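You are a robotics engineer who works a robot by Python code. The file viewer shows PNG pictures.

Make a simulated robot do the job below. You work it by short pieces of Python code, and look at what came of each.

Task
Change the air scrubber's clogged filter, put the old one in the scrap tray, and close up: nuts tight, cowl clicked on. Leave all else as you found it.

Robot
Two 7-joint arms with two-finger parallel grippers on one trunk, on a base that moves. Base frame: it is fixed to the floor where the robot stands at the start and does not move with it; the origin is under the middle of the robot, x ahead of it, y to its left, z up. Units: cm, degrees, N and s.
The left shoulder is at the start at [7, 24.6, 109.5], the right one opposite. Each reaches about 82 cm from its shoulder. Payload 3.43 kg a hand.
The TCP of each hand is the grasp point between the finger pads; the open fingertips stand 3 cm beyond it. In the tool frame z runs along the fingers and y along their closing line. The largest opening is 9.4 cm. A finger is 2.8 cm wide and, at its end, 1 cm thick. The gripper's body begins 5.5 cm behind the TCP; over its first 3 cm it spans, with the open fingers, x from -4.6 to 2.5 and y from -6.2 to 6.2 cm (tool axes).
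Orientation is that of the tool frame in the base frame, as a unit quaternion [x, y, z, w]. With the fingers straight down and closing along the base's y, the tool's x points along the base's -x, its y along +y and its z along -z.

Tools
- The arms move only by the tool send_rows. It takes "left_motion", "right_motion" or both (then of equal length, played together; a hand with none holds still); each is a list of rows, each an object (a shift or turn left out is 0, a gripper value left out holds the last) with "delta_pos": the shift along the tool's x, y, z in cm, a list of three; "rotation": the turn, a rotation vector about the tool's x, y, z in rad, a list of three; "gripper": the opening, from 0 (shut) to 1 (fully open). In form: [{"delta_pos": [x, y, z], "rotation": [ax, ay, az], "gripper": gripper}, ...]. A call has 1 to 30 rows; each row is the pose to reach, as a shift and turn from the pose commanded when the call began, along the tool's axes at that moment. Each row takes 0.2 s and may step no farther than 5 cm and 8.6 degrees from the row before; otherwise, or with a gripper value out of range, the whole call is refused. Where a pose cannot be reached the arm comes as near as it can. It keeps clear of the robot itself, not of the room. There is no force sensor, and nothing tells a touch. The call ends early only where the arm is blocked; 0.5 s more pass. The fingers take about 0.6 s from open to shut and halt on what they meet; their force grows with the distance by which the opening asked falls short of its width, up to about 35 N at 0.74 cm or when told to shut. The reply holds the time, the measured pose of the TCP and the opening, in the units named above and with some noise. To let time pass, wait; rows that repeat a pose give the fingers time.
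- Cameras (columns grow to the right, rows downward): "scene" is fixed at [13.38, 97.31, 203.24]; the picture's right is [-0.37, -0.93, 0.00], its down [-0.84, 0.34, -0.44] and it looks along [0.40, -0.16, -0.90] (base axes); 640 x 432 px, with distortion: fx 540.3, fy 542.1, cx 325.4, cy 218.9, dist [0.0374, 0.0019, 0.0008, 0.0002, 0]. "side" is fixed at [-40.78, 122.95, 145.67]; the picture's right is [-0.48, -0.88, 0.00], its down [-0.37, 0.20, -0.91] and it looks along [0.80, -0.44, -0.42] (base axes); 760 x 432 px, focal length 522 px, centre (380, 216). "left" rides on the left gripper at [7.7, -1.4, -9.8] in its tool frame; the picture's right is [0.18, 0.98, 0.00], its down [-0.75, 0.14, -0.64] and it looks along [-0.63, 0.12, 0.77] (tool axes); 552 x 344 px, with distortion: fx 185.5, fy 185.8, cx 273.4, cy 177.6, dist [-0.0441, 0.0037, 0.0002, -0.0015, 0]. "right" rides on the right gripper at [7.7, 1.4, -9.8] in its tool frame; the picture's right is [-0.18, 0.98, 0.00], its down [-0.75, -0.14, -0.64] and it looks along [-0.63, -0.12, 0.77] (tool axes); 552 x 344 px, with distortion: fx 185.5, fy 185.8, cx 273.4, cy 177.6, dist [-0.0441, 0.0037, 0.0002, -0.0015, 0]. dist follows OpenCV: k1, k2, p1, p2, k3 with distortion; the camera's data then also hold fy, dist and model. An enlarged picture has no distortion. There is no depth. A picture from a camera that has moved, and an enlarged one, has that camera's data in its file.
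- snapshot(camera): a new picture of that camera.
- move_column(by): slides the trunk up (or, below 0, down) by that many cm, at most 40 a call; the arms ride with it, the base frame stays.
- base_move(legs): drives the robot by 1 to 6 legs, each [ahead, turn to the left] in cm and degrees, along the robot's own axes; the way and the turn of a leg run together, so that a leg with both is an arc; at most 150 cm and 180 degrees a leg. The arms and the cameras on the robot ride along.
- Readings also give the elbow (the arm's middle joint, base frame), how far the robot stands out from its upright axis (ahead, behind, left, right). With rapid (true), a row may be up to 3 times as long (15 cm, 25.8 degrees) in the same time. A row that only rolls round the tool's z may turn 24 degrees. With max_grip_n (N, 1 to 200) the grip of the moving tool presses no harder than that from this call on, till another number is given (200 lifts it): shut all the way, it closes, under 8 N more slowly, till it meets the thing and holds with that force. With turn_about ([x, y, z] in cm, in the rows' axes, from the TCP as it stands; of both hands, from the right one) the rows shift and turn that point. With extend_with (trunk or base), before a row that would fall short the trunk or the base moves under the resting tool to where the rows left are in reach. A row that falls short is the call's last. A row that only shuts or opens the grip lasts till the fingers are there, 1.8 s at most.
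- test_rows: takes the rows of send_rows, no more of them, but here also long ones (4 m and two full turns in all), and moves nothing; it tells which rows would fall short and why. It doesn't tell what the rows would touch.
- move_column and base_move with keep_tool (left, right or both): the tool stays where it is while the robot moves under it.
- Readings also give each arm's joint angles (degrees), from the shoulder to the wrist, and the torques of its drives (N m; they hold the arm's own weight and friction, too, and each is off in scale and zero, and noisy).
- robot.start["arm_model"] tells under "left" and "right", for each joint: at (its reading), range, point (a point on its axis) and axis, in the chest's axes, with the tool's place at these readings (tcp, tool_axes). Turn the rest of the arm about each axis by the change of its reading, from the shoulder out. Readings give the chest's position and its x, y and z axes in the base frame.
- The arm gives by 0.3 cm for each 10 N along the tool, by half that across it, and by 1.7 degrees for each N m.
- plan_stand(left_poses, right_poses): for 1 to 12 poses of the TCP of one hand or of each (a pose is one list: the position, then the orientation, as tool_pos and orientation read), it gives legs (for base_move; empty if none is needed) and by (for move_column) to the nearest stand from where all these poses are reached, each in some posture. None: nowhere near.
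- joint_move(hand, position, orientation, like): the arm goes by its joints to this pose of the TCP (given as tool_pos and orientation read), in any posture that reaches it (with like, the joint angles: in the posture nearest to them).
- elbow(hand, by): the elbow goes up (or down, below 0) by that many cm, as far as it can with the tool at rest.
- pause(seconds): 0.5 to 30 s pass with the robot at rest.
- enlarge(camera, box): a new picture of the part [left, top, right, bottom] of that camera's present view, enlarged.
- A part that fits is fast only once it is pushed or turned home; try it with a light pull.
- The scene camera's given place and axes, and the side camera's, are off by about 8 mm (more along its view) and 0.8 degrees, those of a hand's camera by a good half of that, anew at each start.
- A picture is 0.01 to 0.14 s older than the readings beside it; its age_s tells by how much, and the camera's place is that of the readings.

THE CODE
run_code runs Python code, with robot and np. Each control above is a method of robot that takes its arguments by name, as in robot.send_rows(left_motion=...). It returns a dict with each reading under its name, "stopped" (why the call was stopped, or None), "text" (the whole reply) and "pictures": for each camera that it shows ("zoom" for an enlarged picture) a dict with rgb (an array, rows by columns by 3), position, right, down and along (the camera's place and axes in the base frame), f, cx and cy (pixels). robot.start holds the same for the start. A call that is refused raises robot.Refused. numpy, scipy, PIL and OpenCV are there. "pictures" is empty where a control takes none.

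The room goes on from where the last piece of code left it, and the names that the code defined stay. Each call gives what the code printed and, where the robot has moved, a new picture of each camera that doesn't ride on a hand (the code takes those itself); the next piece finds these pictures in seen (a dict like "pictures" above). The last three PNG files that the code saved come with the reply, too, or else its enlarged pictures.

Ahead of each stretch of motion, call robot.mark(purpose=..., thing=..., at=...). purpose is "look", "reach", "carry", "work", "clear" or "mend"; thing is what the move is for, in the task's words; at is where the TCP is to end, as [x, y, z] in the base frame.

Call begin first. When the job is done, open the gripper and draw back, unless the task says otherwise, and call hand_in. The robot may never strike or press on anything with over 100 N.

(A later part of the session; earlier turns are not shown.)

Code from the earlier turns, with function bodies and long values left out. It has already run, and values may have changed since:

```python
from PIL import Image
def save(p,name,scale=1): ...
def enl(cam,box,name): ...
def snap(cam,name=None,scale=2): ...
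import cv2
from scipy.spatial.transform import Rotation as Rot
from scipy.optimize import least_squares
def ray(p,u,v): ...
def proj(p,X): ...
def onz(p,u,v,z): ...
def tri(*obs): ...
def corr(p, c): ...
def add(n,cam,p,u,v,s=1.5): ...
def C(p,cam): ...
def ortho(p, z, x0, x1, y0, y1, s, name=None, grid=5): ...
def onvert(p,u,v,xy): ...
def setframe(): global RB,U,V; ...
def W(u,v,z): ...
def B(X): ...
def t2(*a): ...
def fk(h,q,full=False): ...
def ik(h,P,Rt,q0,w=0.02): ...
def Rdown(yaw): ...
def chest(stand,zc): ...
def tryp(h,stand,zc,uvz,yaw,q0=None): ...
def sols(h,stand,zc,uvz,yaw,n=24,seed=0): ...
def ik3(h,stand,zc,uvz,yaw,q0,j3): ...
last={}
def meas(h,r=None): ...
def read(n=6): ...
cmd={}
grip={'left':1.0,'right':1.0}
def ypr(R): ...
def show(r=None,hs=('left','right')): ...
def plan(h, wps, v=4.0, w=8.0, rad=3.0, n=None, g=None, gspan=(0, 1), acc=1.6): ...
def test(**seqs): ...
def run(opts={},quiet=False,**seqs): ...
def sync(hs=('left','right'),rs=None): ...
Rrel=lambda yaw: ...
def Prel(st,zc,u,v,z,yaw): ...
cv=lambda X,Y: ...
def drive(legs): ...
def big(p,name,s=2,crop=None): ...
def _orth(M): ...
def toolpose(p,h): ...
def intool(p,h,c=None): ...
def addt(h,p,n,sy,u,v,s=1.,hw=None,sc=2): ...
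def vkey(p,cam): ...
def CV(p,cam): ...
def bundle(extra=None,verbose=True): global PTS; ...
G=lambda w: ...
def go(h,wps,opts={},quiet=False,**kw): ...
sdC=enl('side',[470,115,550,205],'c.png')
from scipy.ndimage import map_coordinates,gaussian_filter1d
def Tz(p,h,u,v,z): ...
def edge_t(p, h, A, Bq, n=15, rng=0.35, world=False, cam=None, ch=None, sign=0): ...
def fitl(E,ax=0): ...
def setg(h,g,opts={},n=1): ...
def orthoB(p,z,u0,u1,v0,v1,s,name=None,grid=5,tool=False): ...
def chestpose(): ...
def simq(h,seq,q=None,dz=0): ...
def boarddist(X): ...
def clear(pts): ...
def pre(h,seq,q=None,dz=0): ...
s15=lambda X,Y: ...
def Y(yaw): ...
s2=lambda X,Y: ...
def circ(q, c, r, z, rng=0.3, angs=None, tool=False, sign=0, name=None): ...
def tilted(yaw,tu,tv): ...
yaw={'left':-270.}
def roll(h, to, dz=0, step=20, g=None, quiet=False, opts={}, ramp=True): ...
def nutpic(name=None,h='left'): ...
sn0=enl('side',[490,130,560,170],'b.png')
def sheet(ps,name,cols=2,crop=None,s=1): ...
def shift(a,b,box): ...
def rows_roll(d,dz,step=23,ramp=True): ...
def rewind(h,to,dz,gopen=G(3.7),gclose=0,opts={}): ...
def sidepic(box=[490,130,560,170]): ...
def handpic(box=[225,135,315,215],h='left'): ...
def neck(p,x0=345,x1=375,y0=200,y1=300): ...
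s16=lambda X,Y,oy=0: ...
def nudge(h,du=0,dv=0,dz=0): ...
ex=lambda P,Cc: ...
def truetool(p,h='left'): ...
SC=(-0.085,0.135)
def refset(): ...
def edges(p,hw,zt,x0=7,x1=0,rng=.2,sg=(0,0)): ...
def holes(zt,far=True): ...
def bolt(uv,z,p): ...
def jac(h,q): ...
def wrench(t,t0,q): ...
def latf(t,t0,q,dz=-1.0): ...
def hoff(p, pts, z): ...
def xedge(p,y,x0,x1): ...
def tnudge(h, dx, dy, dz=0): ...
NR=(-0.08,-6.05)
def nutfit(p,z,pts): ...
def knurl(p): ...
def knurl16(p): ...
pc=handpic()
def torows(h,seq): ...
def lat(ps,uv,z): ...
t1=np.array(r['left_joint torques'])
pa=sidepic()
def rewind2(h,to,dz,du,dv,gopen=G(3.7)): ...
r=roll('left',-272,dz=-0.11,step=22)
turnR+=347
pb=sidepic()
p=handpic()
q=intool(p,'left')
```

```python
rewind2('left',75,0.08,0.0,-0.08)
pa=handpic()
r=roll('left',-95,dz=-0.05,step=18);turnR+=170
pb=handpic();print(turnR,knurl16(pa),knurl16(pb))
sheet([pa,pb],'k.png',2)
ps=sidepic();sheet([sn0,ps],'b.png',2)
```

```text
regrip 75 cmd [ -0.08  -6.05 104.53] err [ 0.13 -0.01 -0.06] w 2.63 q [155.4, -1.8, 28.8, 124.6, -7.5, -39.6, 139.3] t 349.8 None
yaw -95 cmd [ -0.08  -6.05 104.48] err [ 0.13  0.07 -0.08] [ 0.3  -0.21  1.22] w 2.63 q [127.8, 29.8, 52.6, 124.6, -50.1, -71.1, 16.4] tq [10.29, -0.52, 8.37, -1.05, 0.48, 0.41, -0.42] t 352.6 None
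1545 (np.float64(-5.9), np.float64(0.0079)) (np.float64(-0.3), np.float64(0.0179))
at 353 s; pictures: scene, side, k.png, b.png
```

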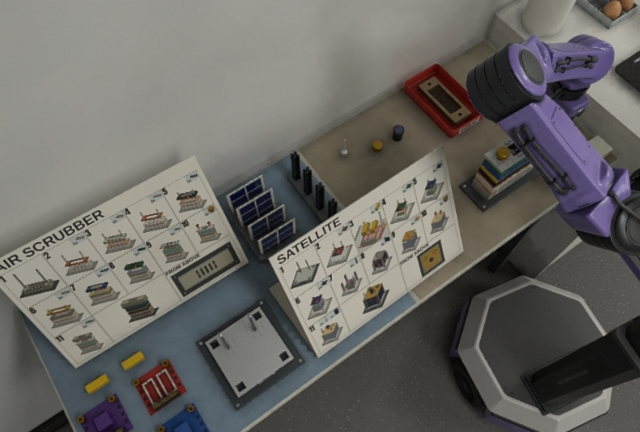

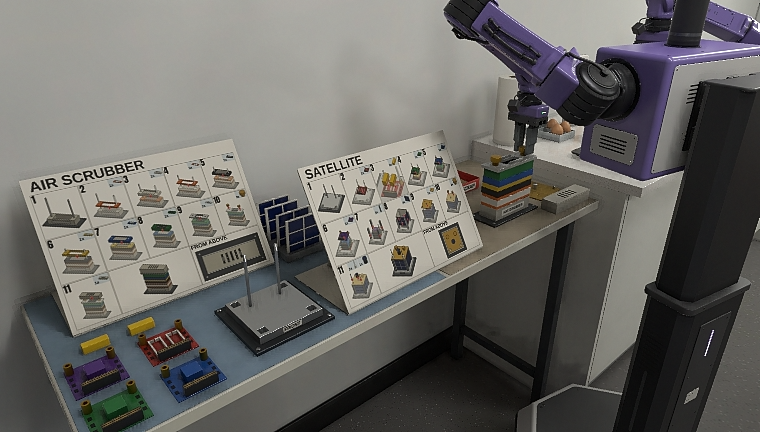

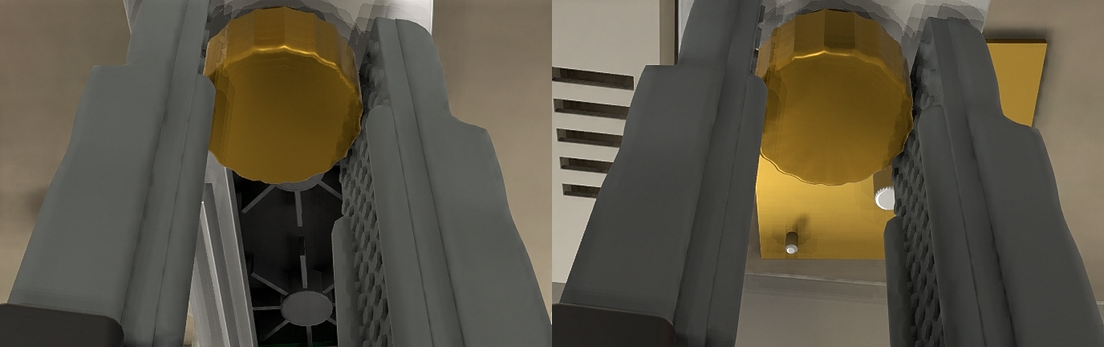

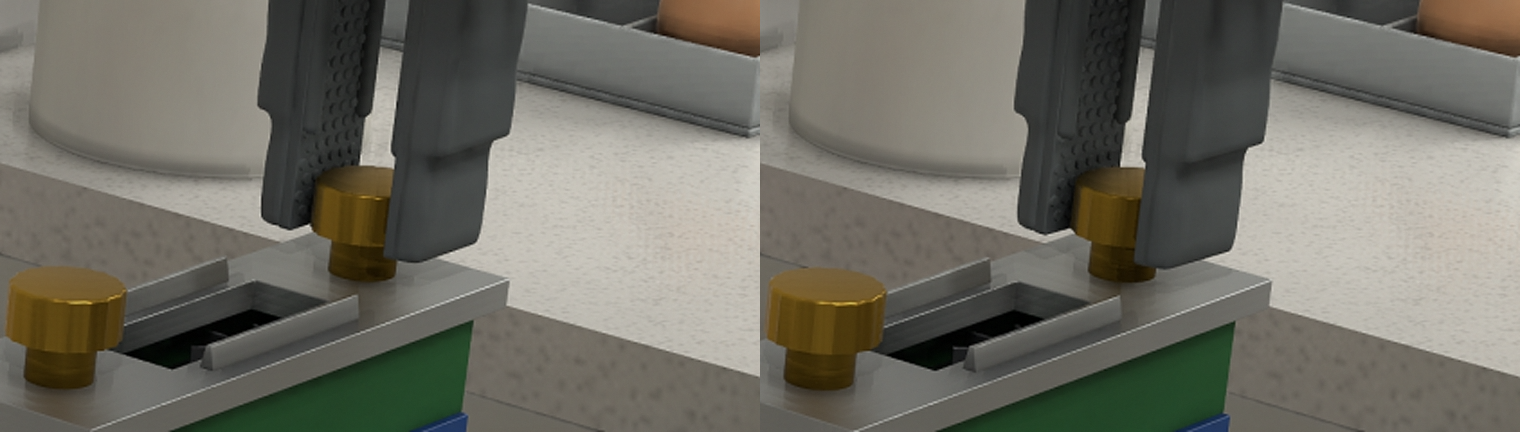

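```python
r=roll('left',-123,dz=0,step=10,ramp=False);turnR+=28
ps=sidepic();sheet([sn0,ps],'b.png',2)
def shift(a,b,box):
    x0,y0,x1,y1=box;A=cv2.cvtColor(a['rgb'],cv2.COLOR_RGB2GRAY).astype(np.float32);B_=cv2.cvtColor(b['rgb'],cv2.COLOR_RGB2GRAY).astype(np.float32)
    ys,xs=np.mgrid[y0:y1,x0:x1]
    s=least_squares(lambda d:(map_coordinates(B_,[ys+d[1],xs+d[0]],order=3)*d[2]+d[3]-A[y0:y1,x0:x1]).ravel(),[0,0,1,0],diff_step=None,x_scale=[1,1,.1,10],loss='soft_l1',f_scale=5)
    return s.x[:2].round(2)
print('left nut',shift(sn0,ps,(5,260,125,300)),'plate corner',shift(sn0,ps,(470,285,520,320)),'bg',shift(sn0,ps,(600,60,750,140)),'green',shift(sn0,ps,(440,380,490,430)))
for nm,p_ in(('ref',sn0),('now',ps)):
    b=cv2.cvtColor(p_['rgb'],cv2.COLOR_RGB2LAB)[...,2].astype(float)
    col=b[150:185,358:372].mean(1);g=np.gradient(col);w=np.clip(g,0,None)**2;top=150+(w*np.arange(35)).sum()/w.sum()
    col=b[255:285,52:80].mean(1);g=np.gradient(col);w=np.clip(g,0,None)**2;topl=255+(w*np.arange(30)).sum()/w.sum()
    print(nm,'right nut top',round(top,2),'left nut top',round(topl,2))
```

```text
yaw -123 cmd [ -0.08  -6.05 104.48] err [ 0.11 -0.03  0.01] [-0.02 -0.26  1.34] w 2.63 q [123.5, 32.7, 56.9, 124.8, -52.0, -75.8, -8.4] tq [9.77, -0.58, 7.1, 0.04, 0.57, 0.0, -0.42] t 353.8 None
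left nut [0.02 0.06] plate corner [0.5  1.71] bg [0. 0.] green [1.88 0.61]
ref right nut top 166.18 left nut top 266.4
now right nut top 168.65 left nut top 267.71
at 354 s; pictures: scene, side, b.png
```

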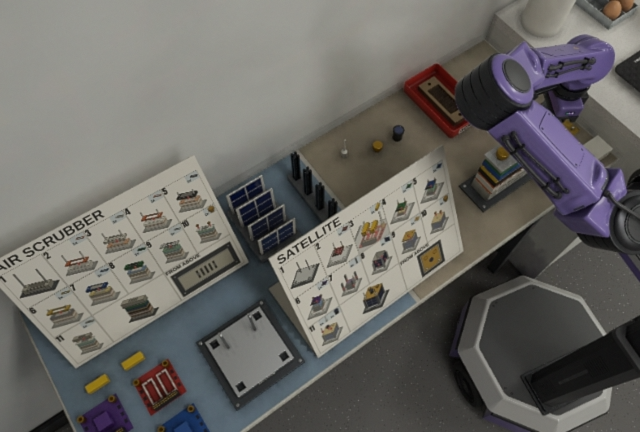

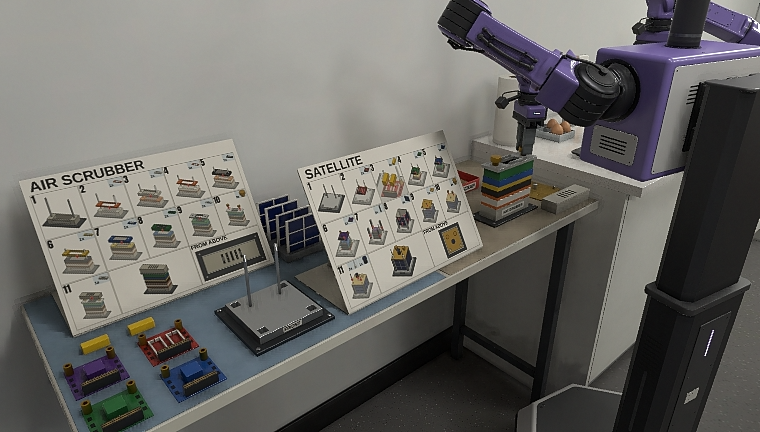

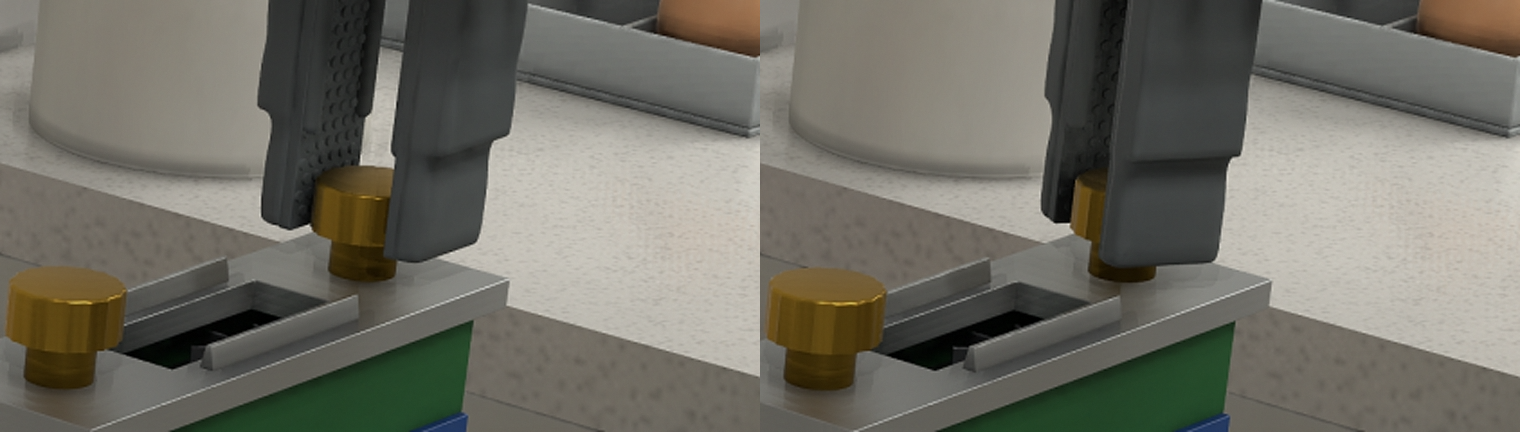

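```python
tq=[robot.snapshot(camera='left')['left_joint torques'][6] for _ in range(6)];print(tq,np.mean(tq))
pc=handpic();sheet([pb,pc],'k.png',2)
def outline(p,x0,x1,y0,y1,sgn,ch=2):
    b=cv2.cvtColor(p['rgb'].astype(np.float32)/255,cv2.COLOR_RGB2LAB)[...,ch].astype(float);o=[]
    for x in range(x0,x1):
        col=gaussian_filter1d(b[y0:y1,x-1:x+2].mean(1),1.2,order=1)*sgn;k=np.argmax(col);lo,hi=max(k-4,0),min(k+5,len(col));w=np.clip(col[lo:hi],0,None);o.append(y0+(w*np.arange(lo,hi)).sum()/w.sum())
    return np.array(o)
now=[sidepic() for _ in range(2)]
for nm,a in [('L top L*',(30,100,258,284,-1,0)),('L top b*',(30,100,258,284,1,2)),('L foot b*',(35,85,376,398,-1,2)),('L foot L*',(35,85,376,398,1,0)),('R foot b*',(338,385,272,290,-1,2)),('R foot L*',(338,385,272,290,1,0)),('R top b*',(325,342,162,186,1,2))]:
    o0=outline(sn0,*a);print(nm,[round(float(np.median(outline(n_,*a)-o0)),2) for n_ in now])
A=np.hstack([sn0['rgb'][250:400,0:140],now[0]['rgb'][250:400,0:140],sn0['rgb'][150:300,290:430],now[0]['rgb'][150:300,290:430]]);Image.fromarray(A).resize((1680,450),Image.BICUBIC).save('c.png')
```

```text
Traceback (most recent call last):
  File "code117", line 1, in <module>
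    tq=[robot.snapshot(camera='left')['left_joint torques'][6] for _ in range(6)];print(tq,np.mean(tq))
        ~~~~~~~~~~~~~~~~~~~~~~~~~~~~~^^^^^^^^^^^^^^^^^^^^^^
KeyError: 'left_joint torques'
at 354 s; pictures: none, as the robot has not moved
```

```python
pc=handpic();sheet([pb,pc],'k.png',2)
def outline(p,x0,x1,y0,y1,sgn,ch=2):
    b=cv2.cvtColor(p['rgb'].astype(np.float32)/255,cv2.COLOR_RGB2LAB)[...,ch].astype(float);o=[]
    for x in range(x0,x1):
        col=gaussian_filter1d(b[y0:y1,x-1:x+2].mean(1),1.2,order=1)*sgn;k=np.argmax(col);lo,hi=max(k-4,0),min(k+5,len(col));w=np.clip(col[lo:hi],0,None)+1e-9;o.append(y0+(w*np.arange(lo,hi)).sum()/w.sum())
    return np.array(o)
now=[sidepic() for _ in range(2)]
for nm,a in [('L top L*',(30,100,258,284,-1,0)),('L top b*',(30,100,258,284,1,2)),('L foot b*',(35,85,376,398,-1,2)),('L foot L*',(35,85,376,398,1,0)),('R foot b*',(338,385,272,290,-1,2)),('R foot L*',(338,385,272,290,1,0)),('R top b*',(325,342,162,186,1,2))]:
    o0=outline(sn0,*a);print(nm,[round(float(np.median(outline(n_,*a)-o0)),2) for n_ in now])
A=np.hstack([sn0['rgb'][250:400,0:140],now[0]['rgb'][250:400,0:140],sn0['rgb'][150:300,290:430],now[0]['rgb'][150:300,290:430]]);Image.fromarray(A).resize((1680,450),Image.BICUBIC).save('c.png')
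```

```text
L top L* [0.72, 0.66]
L top b* [1.36, 1.36]
L foot b* [1.21, 1.26]
L foot L* [1.14, 1.12]
R foot b* [0.59, -0.34]
R foot L* [0.15, 0.2]
R top b* [1.38, 1.26]
at 354 s; pictures: k.png, c.png
```

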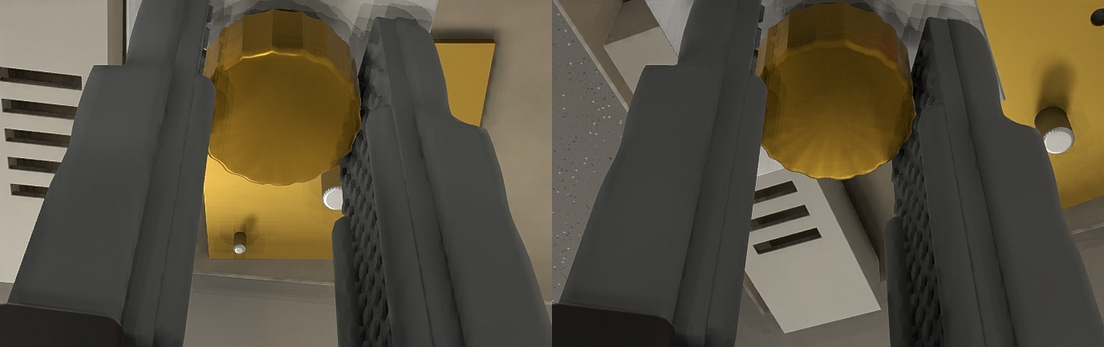

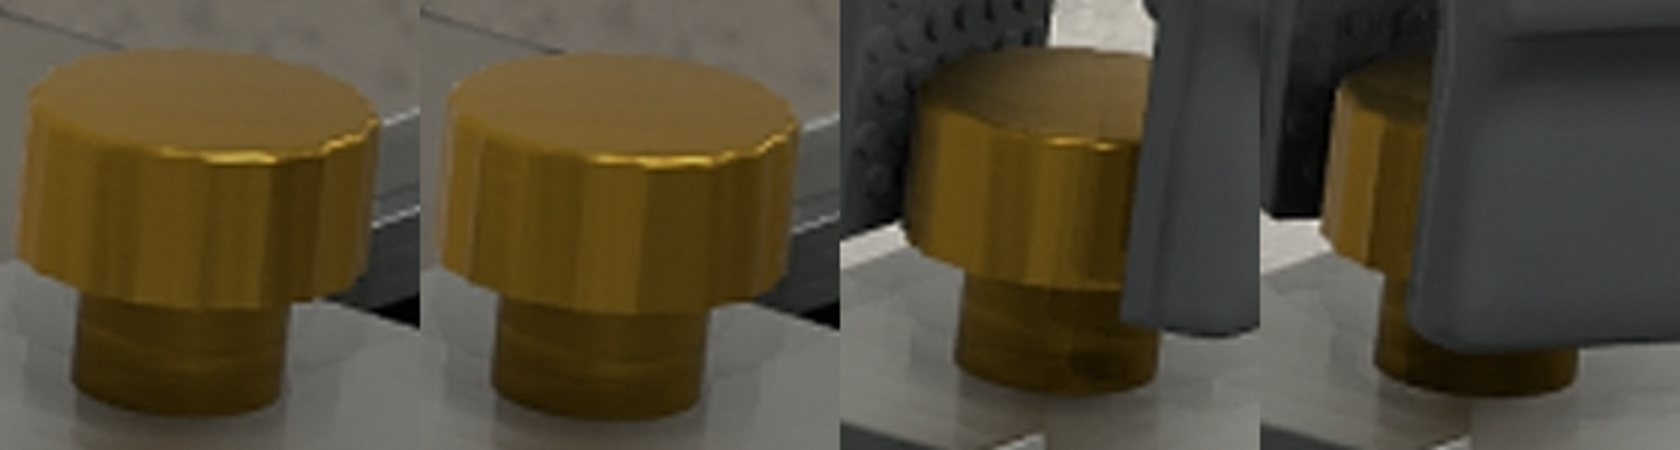

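```python
PC=(-7.89,-18.26);ZC=89.3
wp=[(W(*NR,108.3),Y(-118)),(W(-5.5,-14.5,107.5),Y(-98)),(W(*PC,100),Y(-90)),(W(*PC,92.6),Y(-90))]
seq=plan('left',wp,v=4,rad=[1.5,4,3]);pre('left',seq);r=test(left=seq)
assert 'every row' in r['text']
robot.mark(purpose="clear",thing="right nut",at=[float(x) for x in W(*NR,108.3)])
setg('left',G(4.2))
robot.mark(purpose="reach",thing="cowl",at=[float(x) for x in W(*PC,ZC)])
r=go('left',wp,v=4,rad=[1.5,4,3],g=G(7),gspan=(.2,.7));yaw['left']=-90
p=handpic([170,40,370,260]);big(p,'a.png',2)
sn1=sidepic();sheet([sn0,sn1],'b.png',2)
for nm,a in [('R foot b*',(338,385,272,290,-1,2)),('R top b*',(325,385,158,186,1,2)),('L top b*',(30,100,258,284,1,2))]:
    print(nm,round(float(np.median(outline(sn1,*a)-outline(sn0,*a))),2))
```

```text
pred q [116.  -7.  50. 110. -59. -50.  34.] el [ -2.   5. 135.] max ik err 0.0 board clearance 17.9
every row is in reach
left w 4.24 pos [ -0.2   -6.03 104.36] tq [11.62, -0.08, 7.7, -2.79, 0.09, -0.12, -0.03] t 354.4
left cmd [ -7.89 -18.26  92.6 ] err [-0.12 -0.2  -0.09] [-0.18 -0.14  0.05] w 7.04 q [115.9, -7.2, 50.0, 109.4, -59.6, -50.2, 34.9] tq [11.31, 2.94, 5.94, -2.42, -0.06, 0.05, 0.05] ch 124.5 t 357.0
R foot b* 0.81
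R top b* 1.0
L top b* 1.38
at 357 s; pictures: scene, side, a.png, b.png
```

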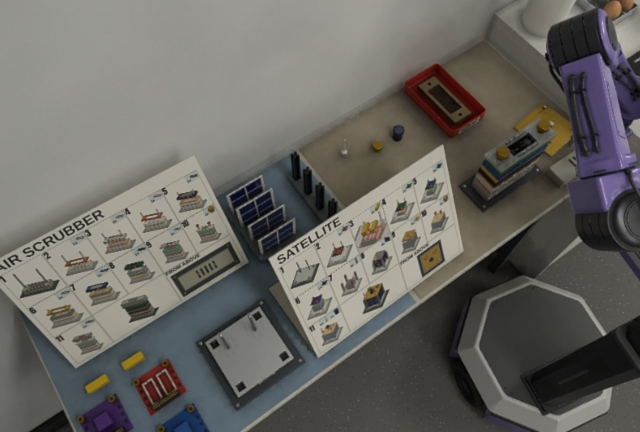

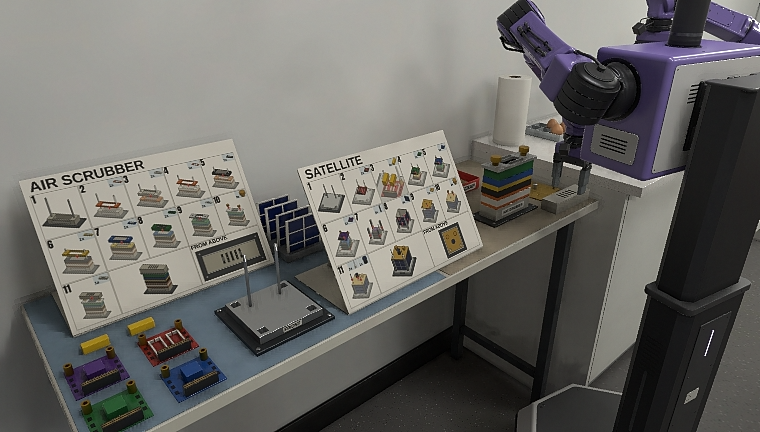

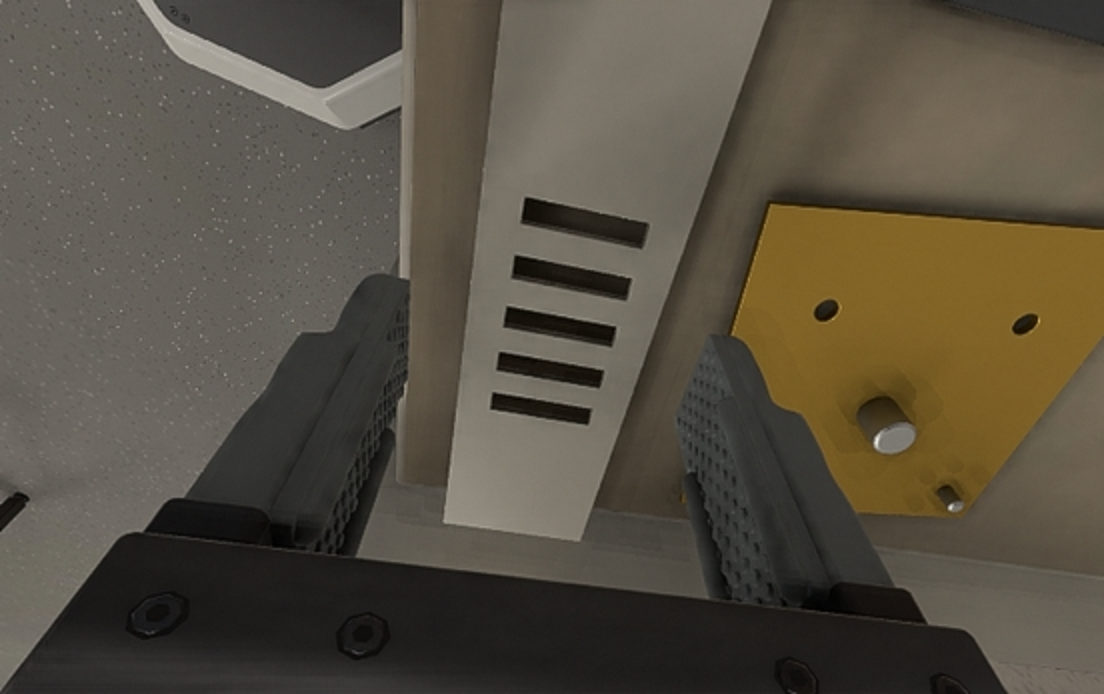

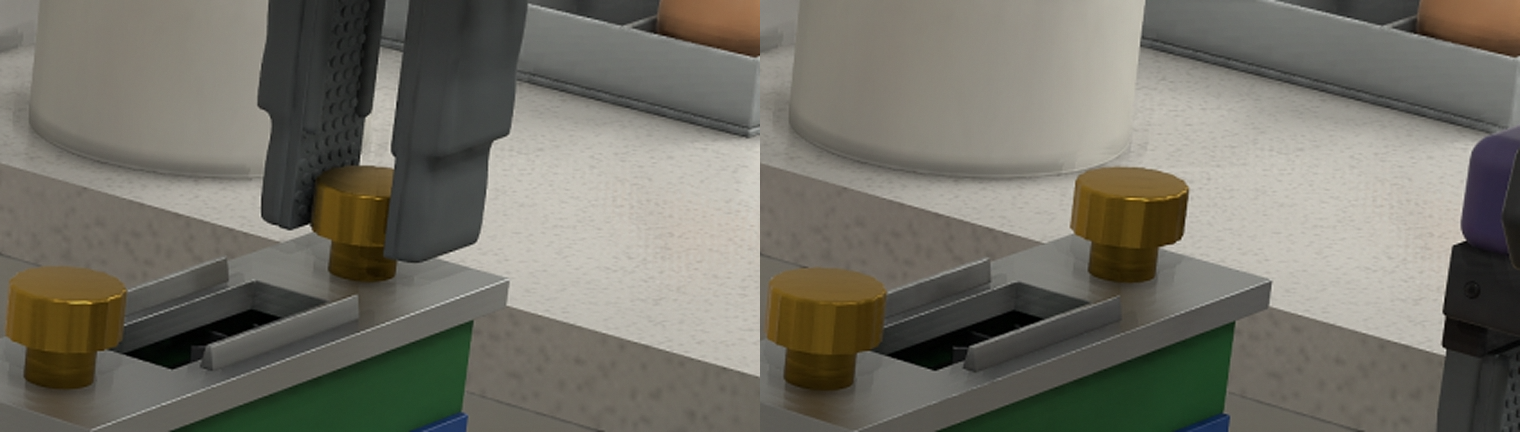

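```python
zc=B(meas('left',last)[0])[2];zt=zc-88.38;q=intool(p,'left')
e=edges(p,2.5,zt,6,-7,rng=.4)
for nm,uv in [('slot1 L',(525,197)),('slot1 R',(649,222)),('slot5 L',(491,408)),('slot5 R',(589,424)),('slot3',(560,327)),('far L',(444,522)),('far R',(581,541))]:
    print(nm,onz(q,uv[0]/2-.25,uv[1]/2-.25,zt))
```

```text
edges [-2.36  0.88  0.01] [2.59 0.87 0.  ] centre y 0.114 yaw 0.87
slot1 L [ 3.31 -1.3   4.13]
slot1 R [3.31 1.63 4.13]
slot5 L [-2.81 -1.38  4.13]
slot5 R [-2.85  1.6   4.13]
slot3 [0.21 0.11 4.13]
far L [-8.11 -2.43  4.13]
far R [-8.19  2.52  4.13]
at 357 s; pictures: none, as the robot has not moved
```

```python
tnudge('left',0.27,0.139)
seq=plan('left',[(W(*PC,ZC),Y(-90.5))],v=2.5)
seq+=[seq[-1],(seq[-1][0],seq[-1][1],0)]
r=run(left=seq)
zc=B(meas('left',last)[0])[2];ztc=zc-88.38;print(ztc)
p=handpic([170,40,370,260]);big(p,'a.png',2)
e=edges(p,2.5,ztc,6,2.5,rng=.3)
ps=sidepic([530,150,610,225]);big(ps,'b.png',1)
```

```text
left uvz [ -7.77 -18.08  89.2 ] yaw,tilt [-90.36  -0.18  -0.14] w 5.01 q [111.7, -9.2, 46.8, 107.0, -64.3, -47.4, 35.4] el [ -2.   4. 133.]
t 359.0 chest [24.1, 13.66, 124.54] stopped None
0.8200000000000074
edges [-2.48  0.21  0.  ] [2.4  0.36 0.  ] centre y -0.042 yaw 0.29
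at 359 s; pictures: scene, side, a.png, b.png
```

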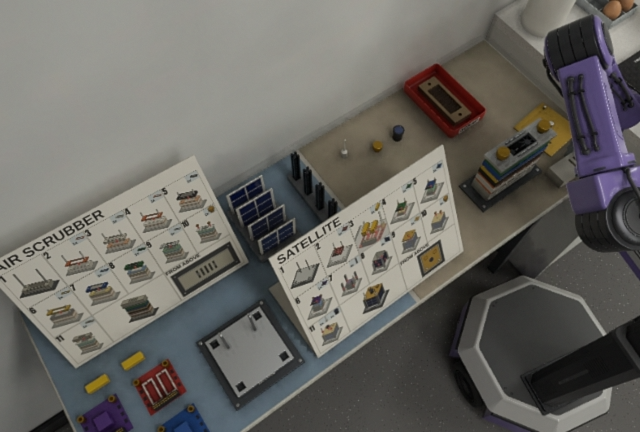

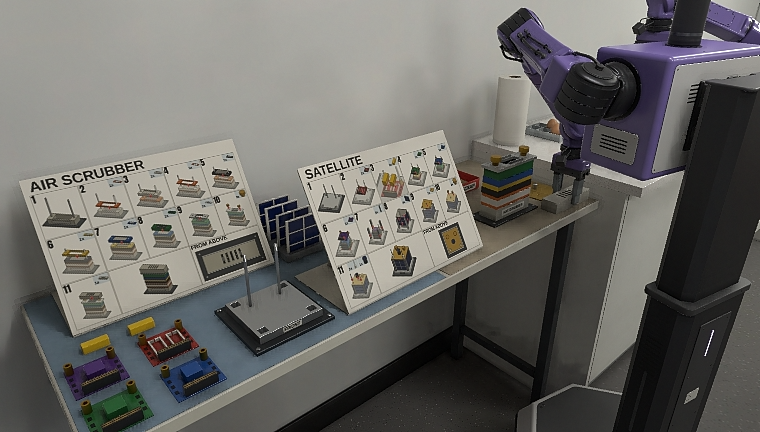

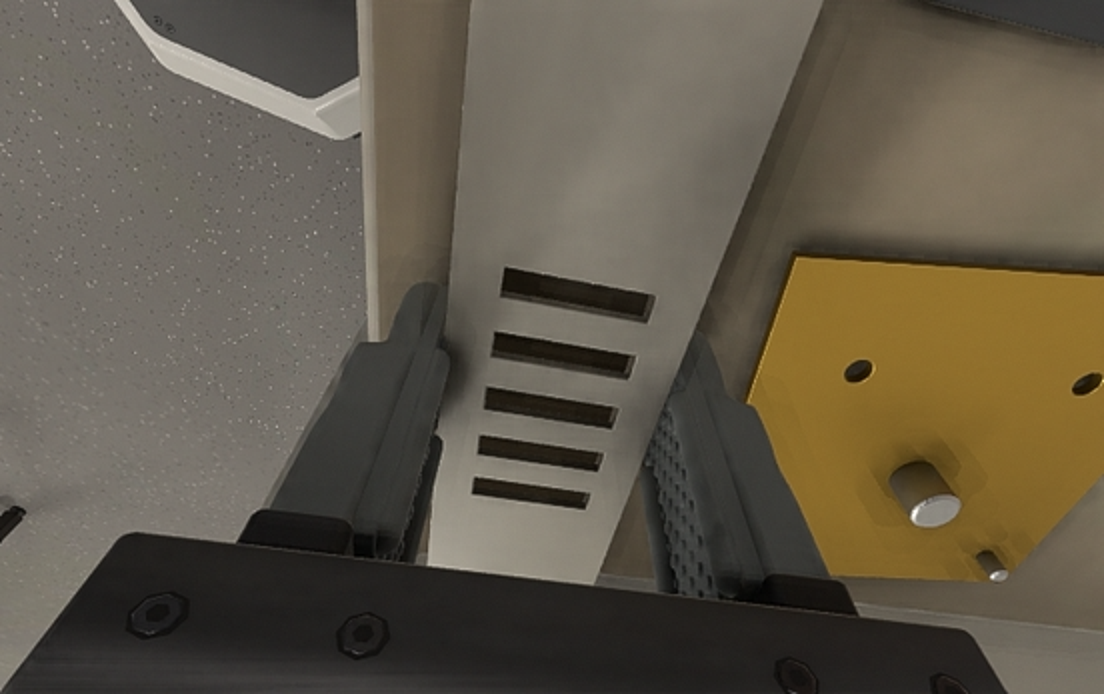

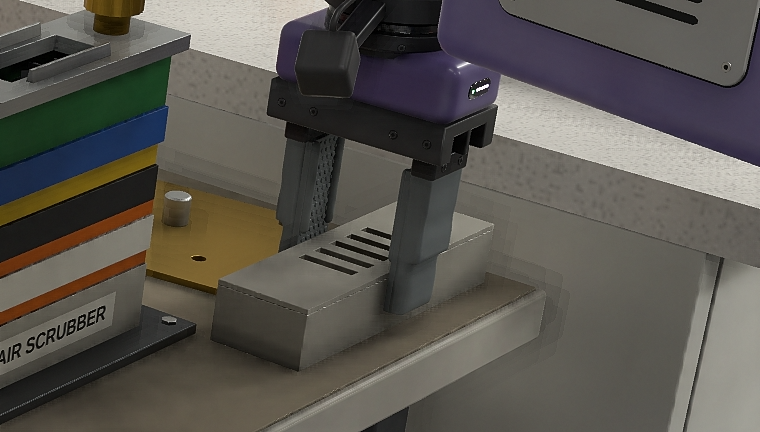

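```python
wp=[(W(*PC,109.5),Y(-90.3)),(W(*SC,109.5),Y(-90)),(W(*SC,108.0),Y(-90))]
seq=plan('left',wp,v=4,rad=[5,1.5]);pre('left',seq);r=test(left=seq)
assert 'every row' in r['text']
robot.mark(purpose="carry",thing="cowl",at=[float(x) for x in W(*SC,104.75)])
r=go('left',wp,v=4,rad=[5,1.5]);yaw['left']=-90
t0=np.array(r['left_joint torques'])
p=handpic([170,0,390,240]);big(p,'a.png',2)
pw=robot.snapshot(camera='left')['pictures']['left'];big(pw,'c.png',2)
ps=sidepic([470,115,550,205]);sheet([sdC,ps],'b.png',2)
```

```text
pred q [137.  44.  48. 132. -46. -78.  15.] el [ -7.  31. 139.] max ik err 0.0 board clearance 18.1
every row is in reach
left cmd [ -0.09   0.14 108.  ] err [-0.1   0.2  -0.06] [0.18 0.14 0.05] w 5.01 q [137.8, 44.1, 47.7, 132.4, -45.7, -77.8, 15.0] tq [10.05, -1.18, 6.74, -3.14, -0.07, 0.04, -0.01] ch 124.37 t 362.3
at 362 s; pictures: scene, side, a.png, c.png, b.png
```

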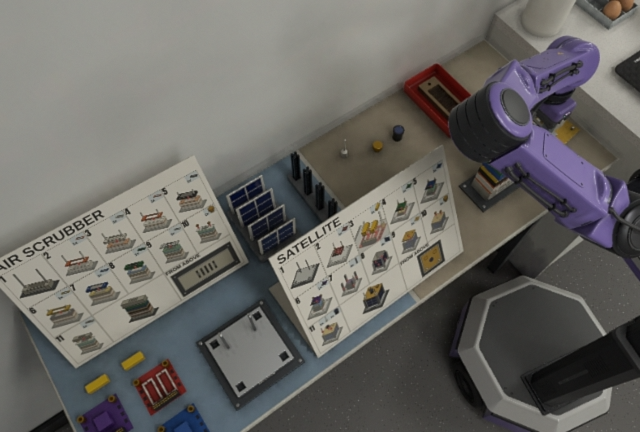

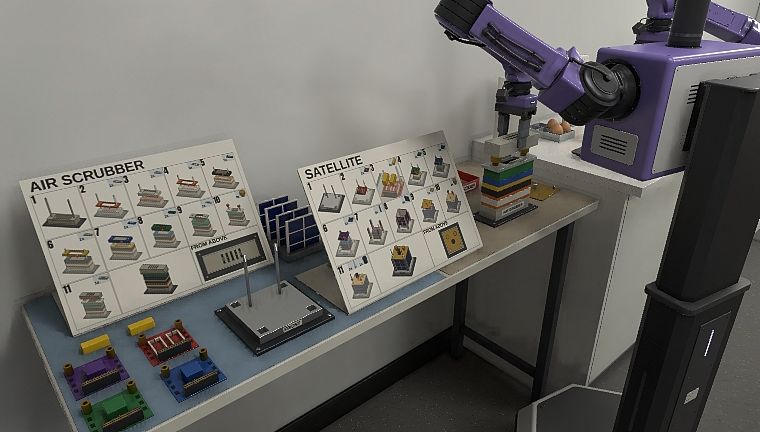

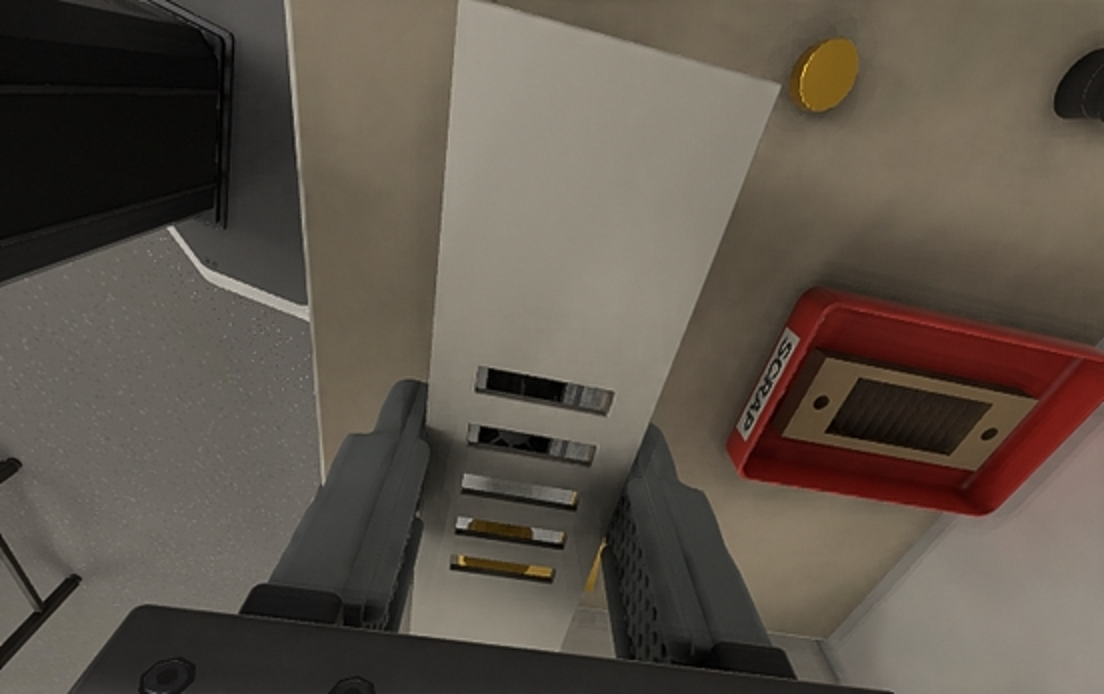

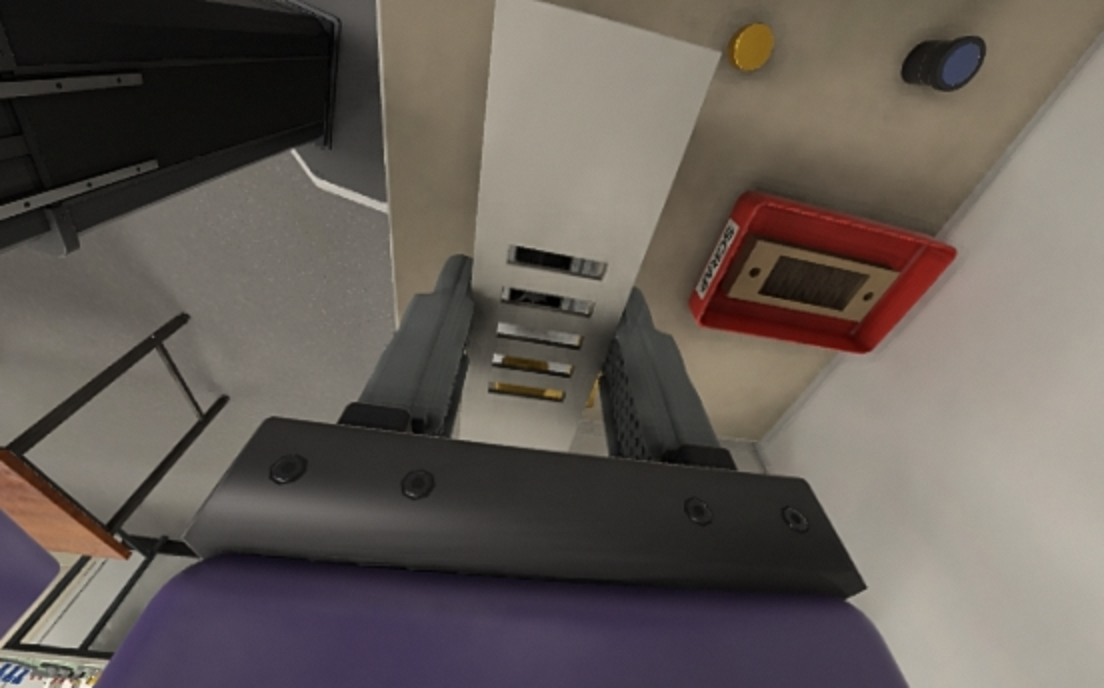

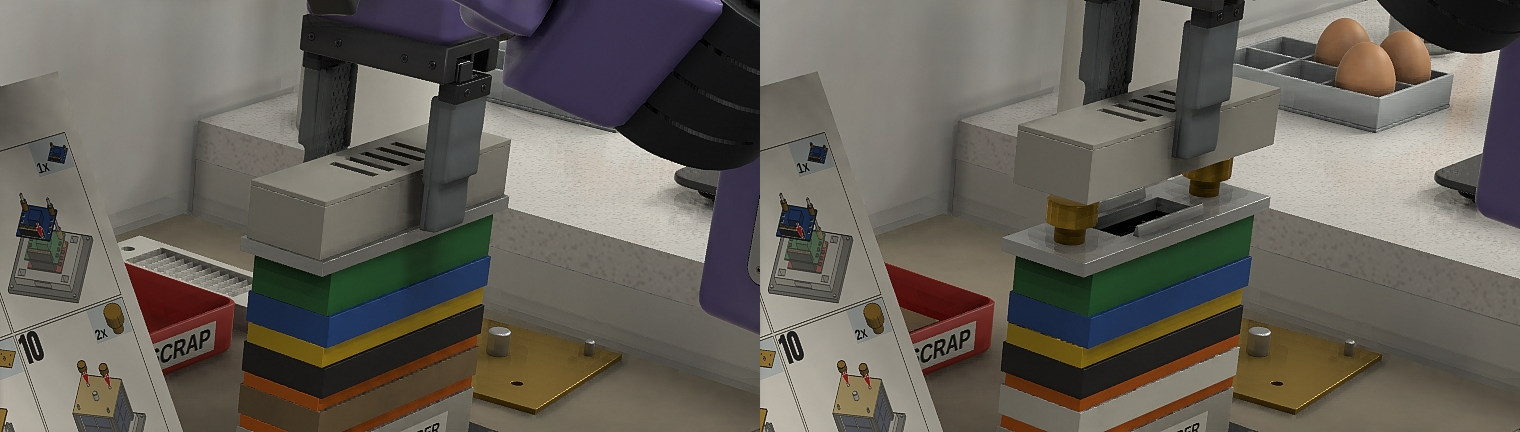

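```python
zc=B(meas('left',last)[0])[2];q=intool(p,'left')
for z_ in(.82,.95):
    e=edges(p,2.5,z_,8,2.5,rng=.3)
    print([onz(q,u/2-.25,v/2-.25,z_) for u,v in [(459,-1),(781,86),(480,366),(615,390),(450,568),(553,582)]])
pz=handpic([245,115,305,205]);big(pz,'a.png',2)
pn=sidepic([490,122,545,170]);big(pn,'c.png',2)
a=sdC['rgb'][110:300,220:540];b=ps['rgb'][60:290,220:540]
Image.fromarray(np.vstack([a,b])).resize((1280,1680),Image.BICUBIC).save('b.png')
```

```text
edges [-2.49  0.23  0.  ] [2.39 0.31 0.  ] centre y -0.051 yaw 0.27
[array([ 8.27, -2.44,  0.82]), array([8.28, 2.45, 0.82]), array([ 3.01, -1.46,  0.82]), array([3.03, 1.44, 0.82]), array([-3.02, -1.52,  0.82]), array([-3.02,  1.45,  0.82])]
edges [-2.51  0.22  0.  ] [2.44 0.31 0.  ] centre y -0.034 yaw 0.27
[array([ 8.28, -2.46,  0.95]), array([8.29, 2.49, 0.95]), array([ 2.95, -1.46,  0.95]), array([2.98, 1.48, 0.95]), array([-3.16, -1.52,  0.95]), array([-3.16,  1.48,  0.95])]
at 362 s; pictures: a.png, c.png, b.png
```

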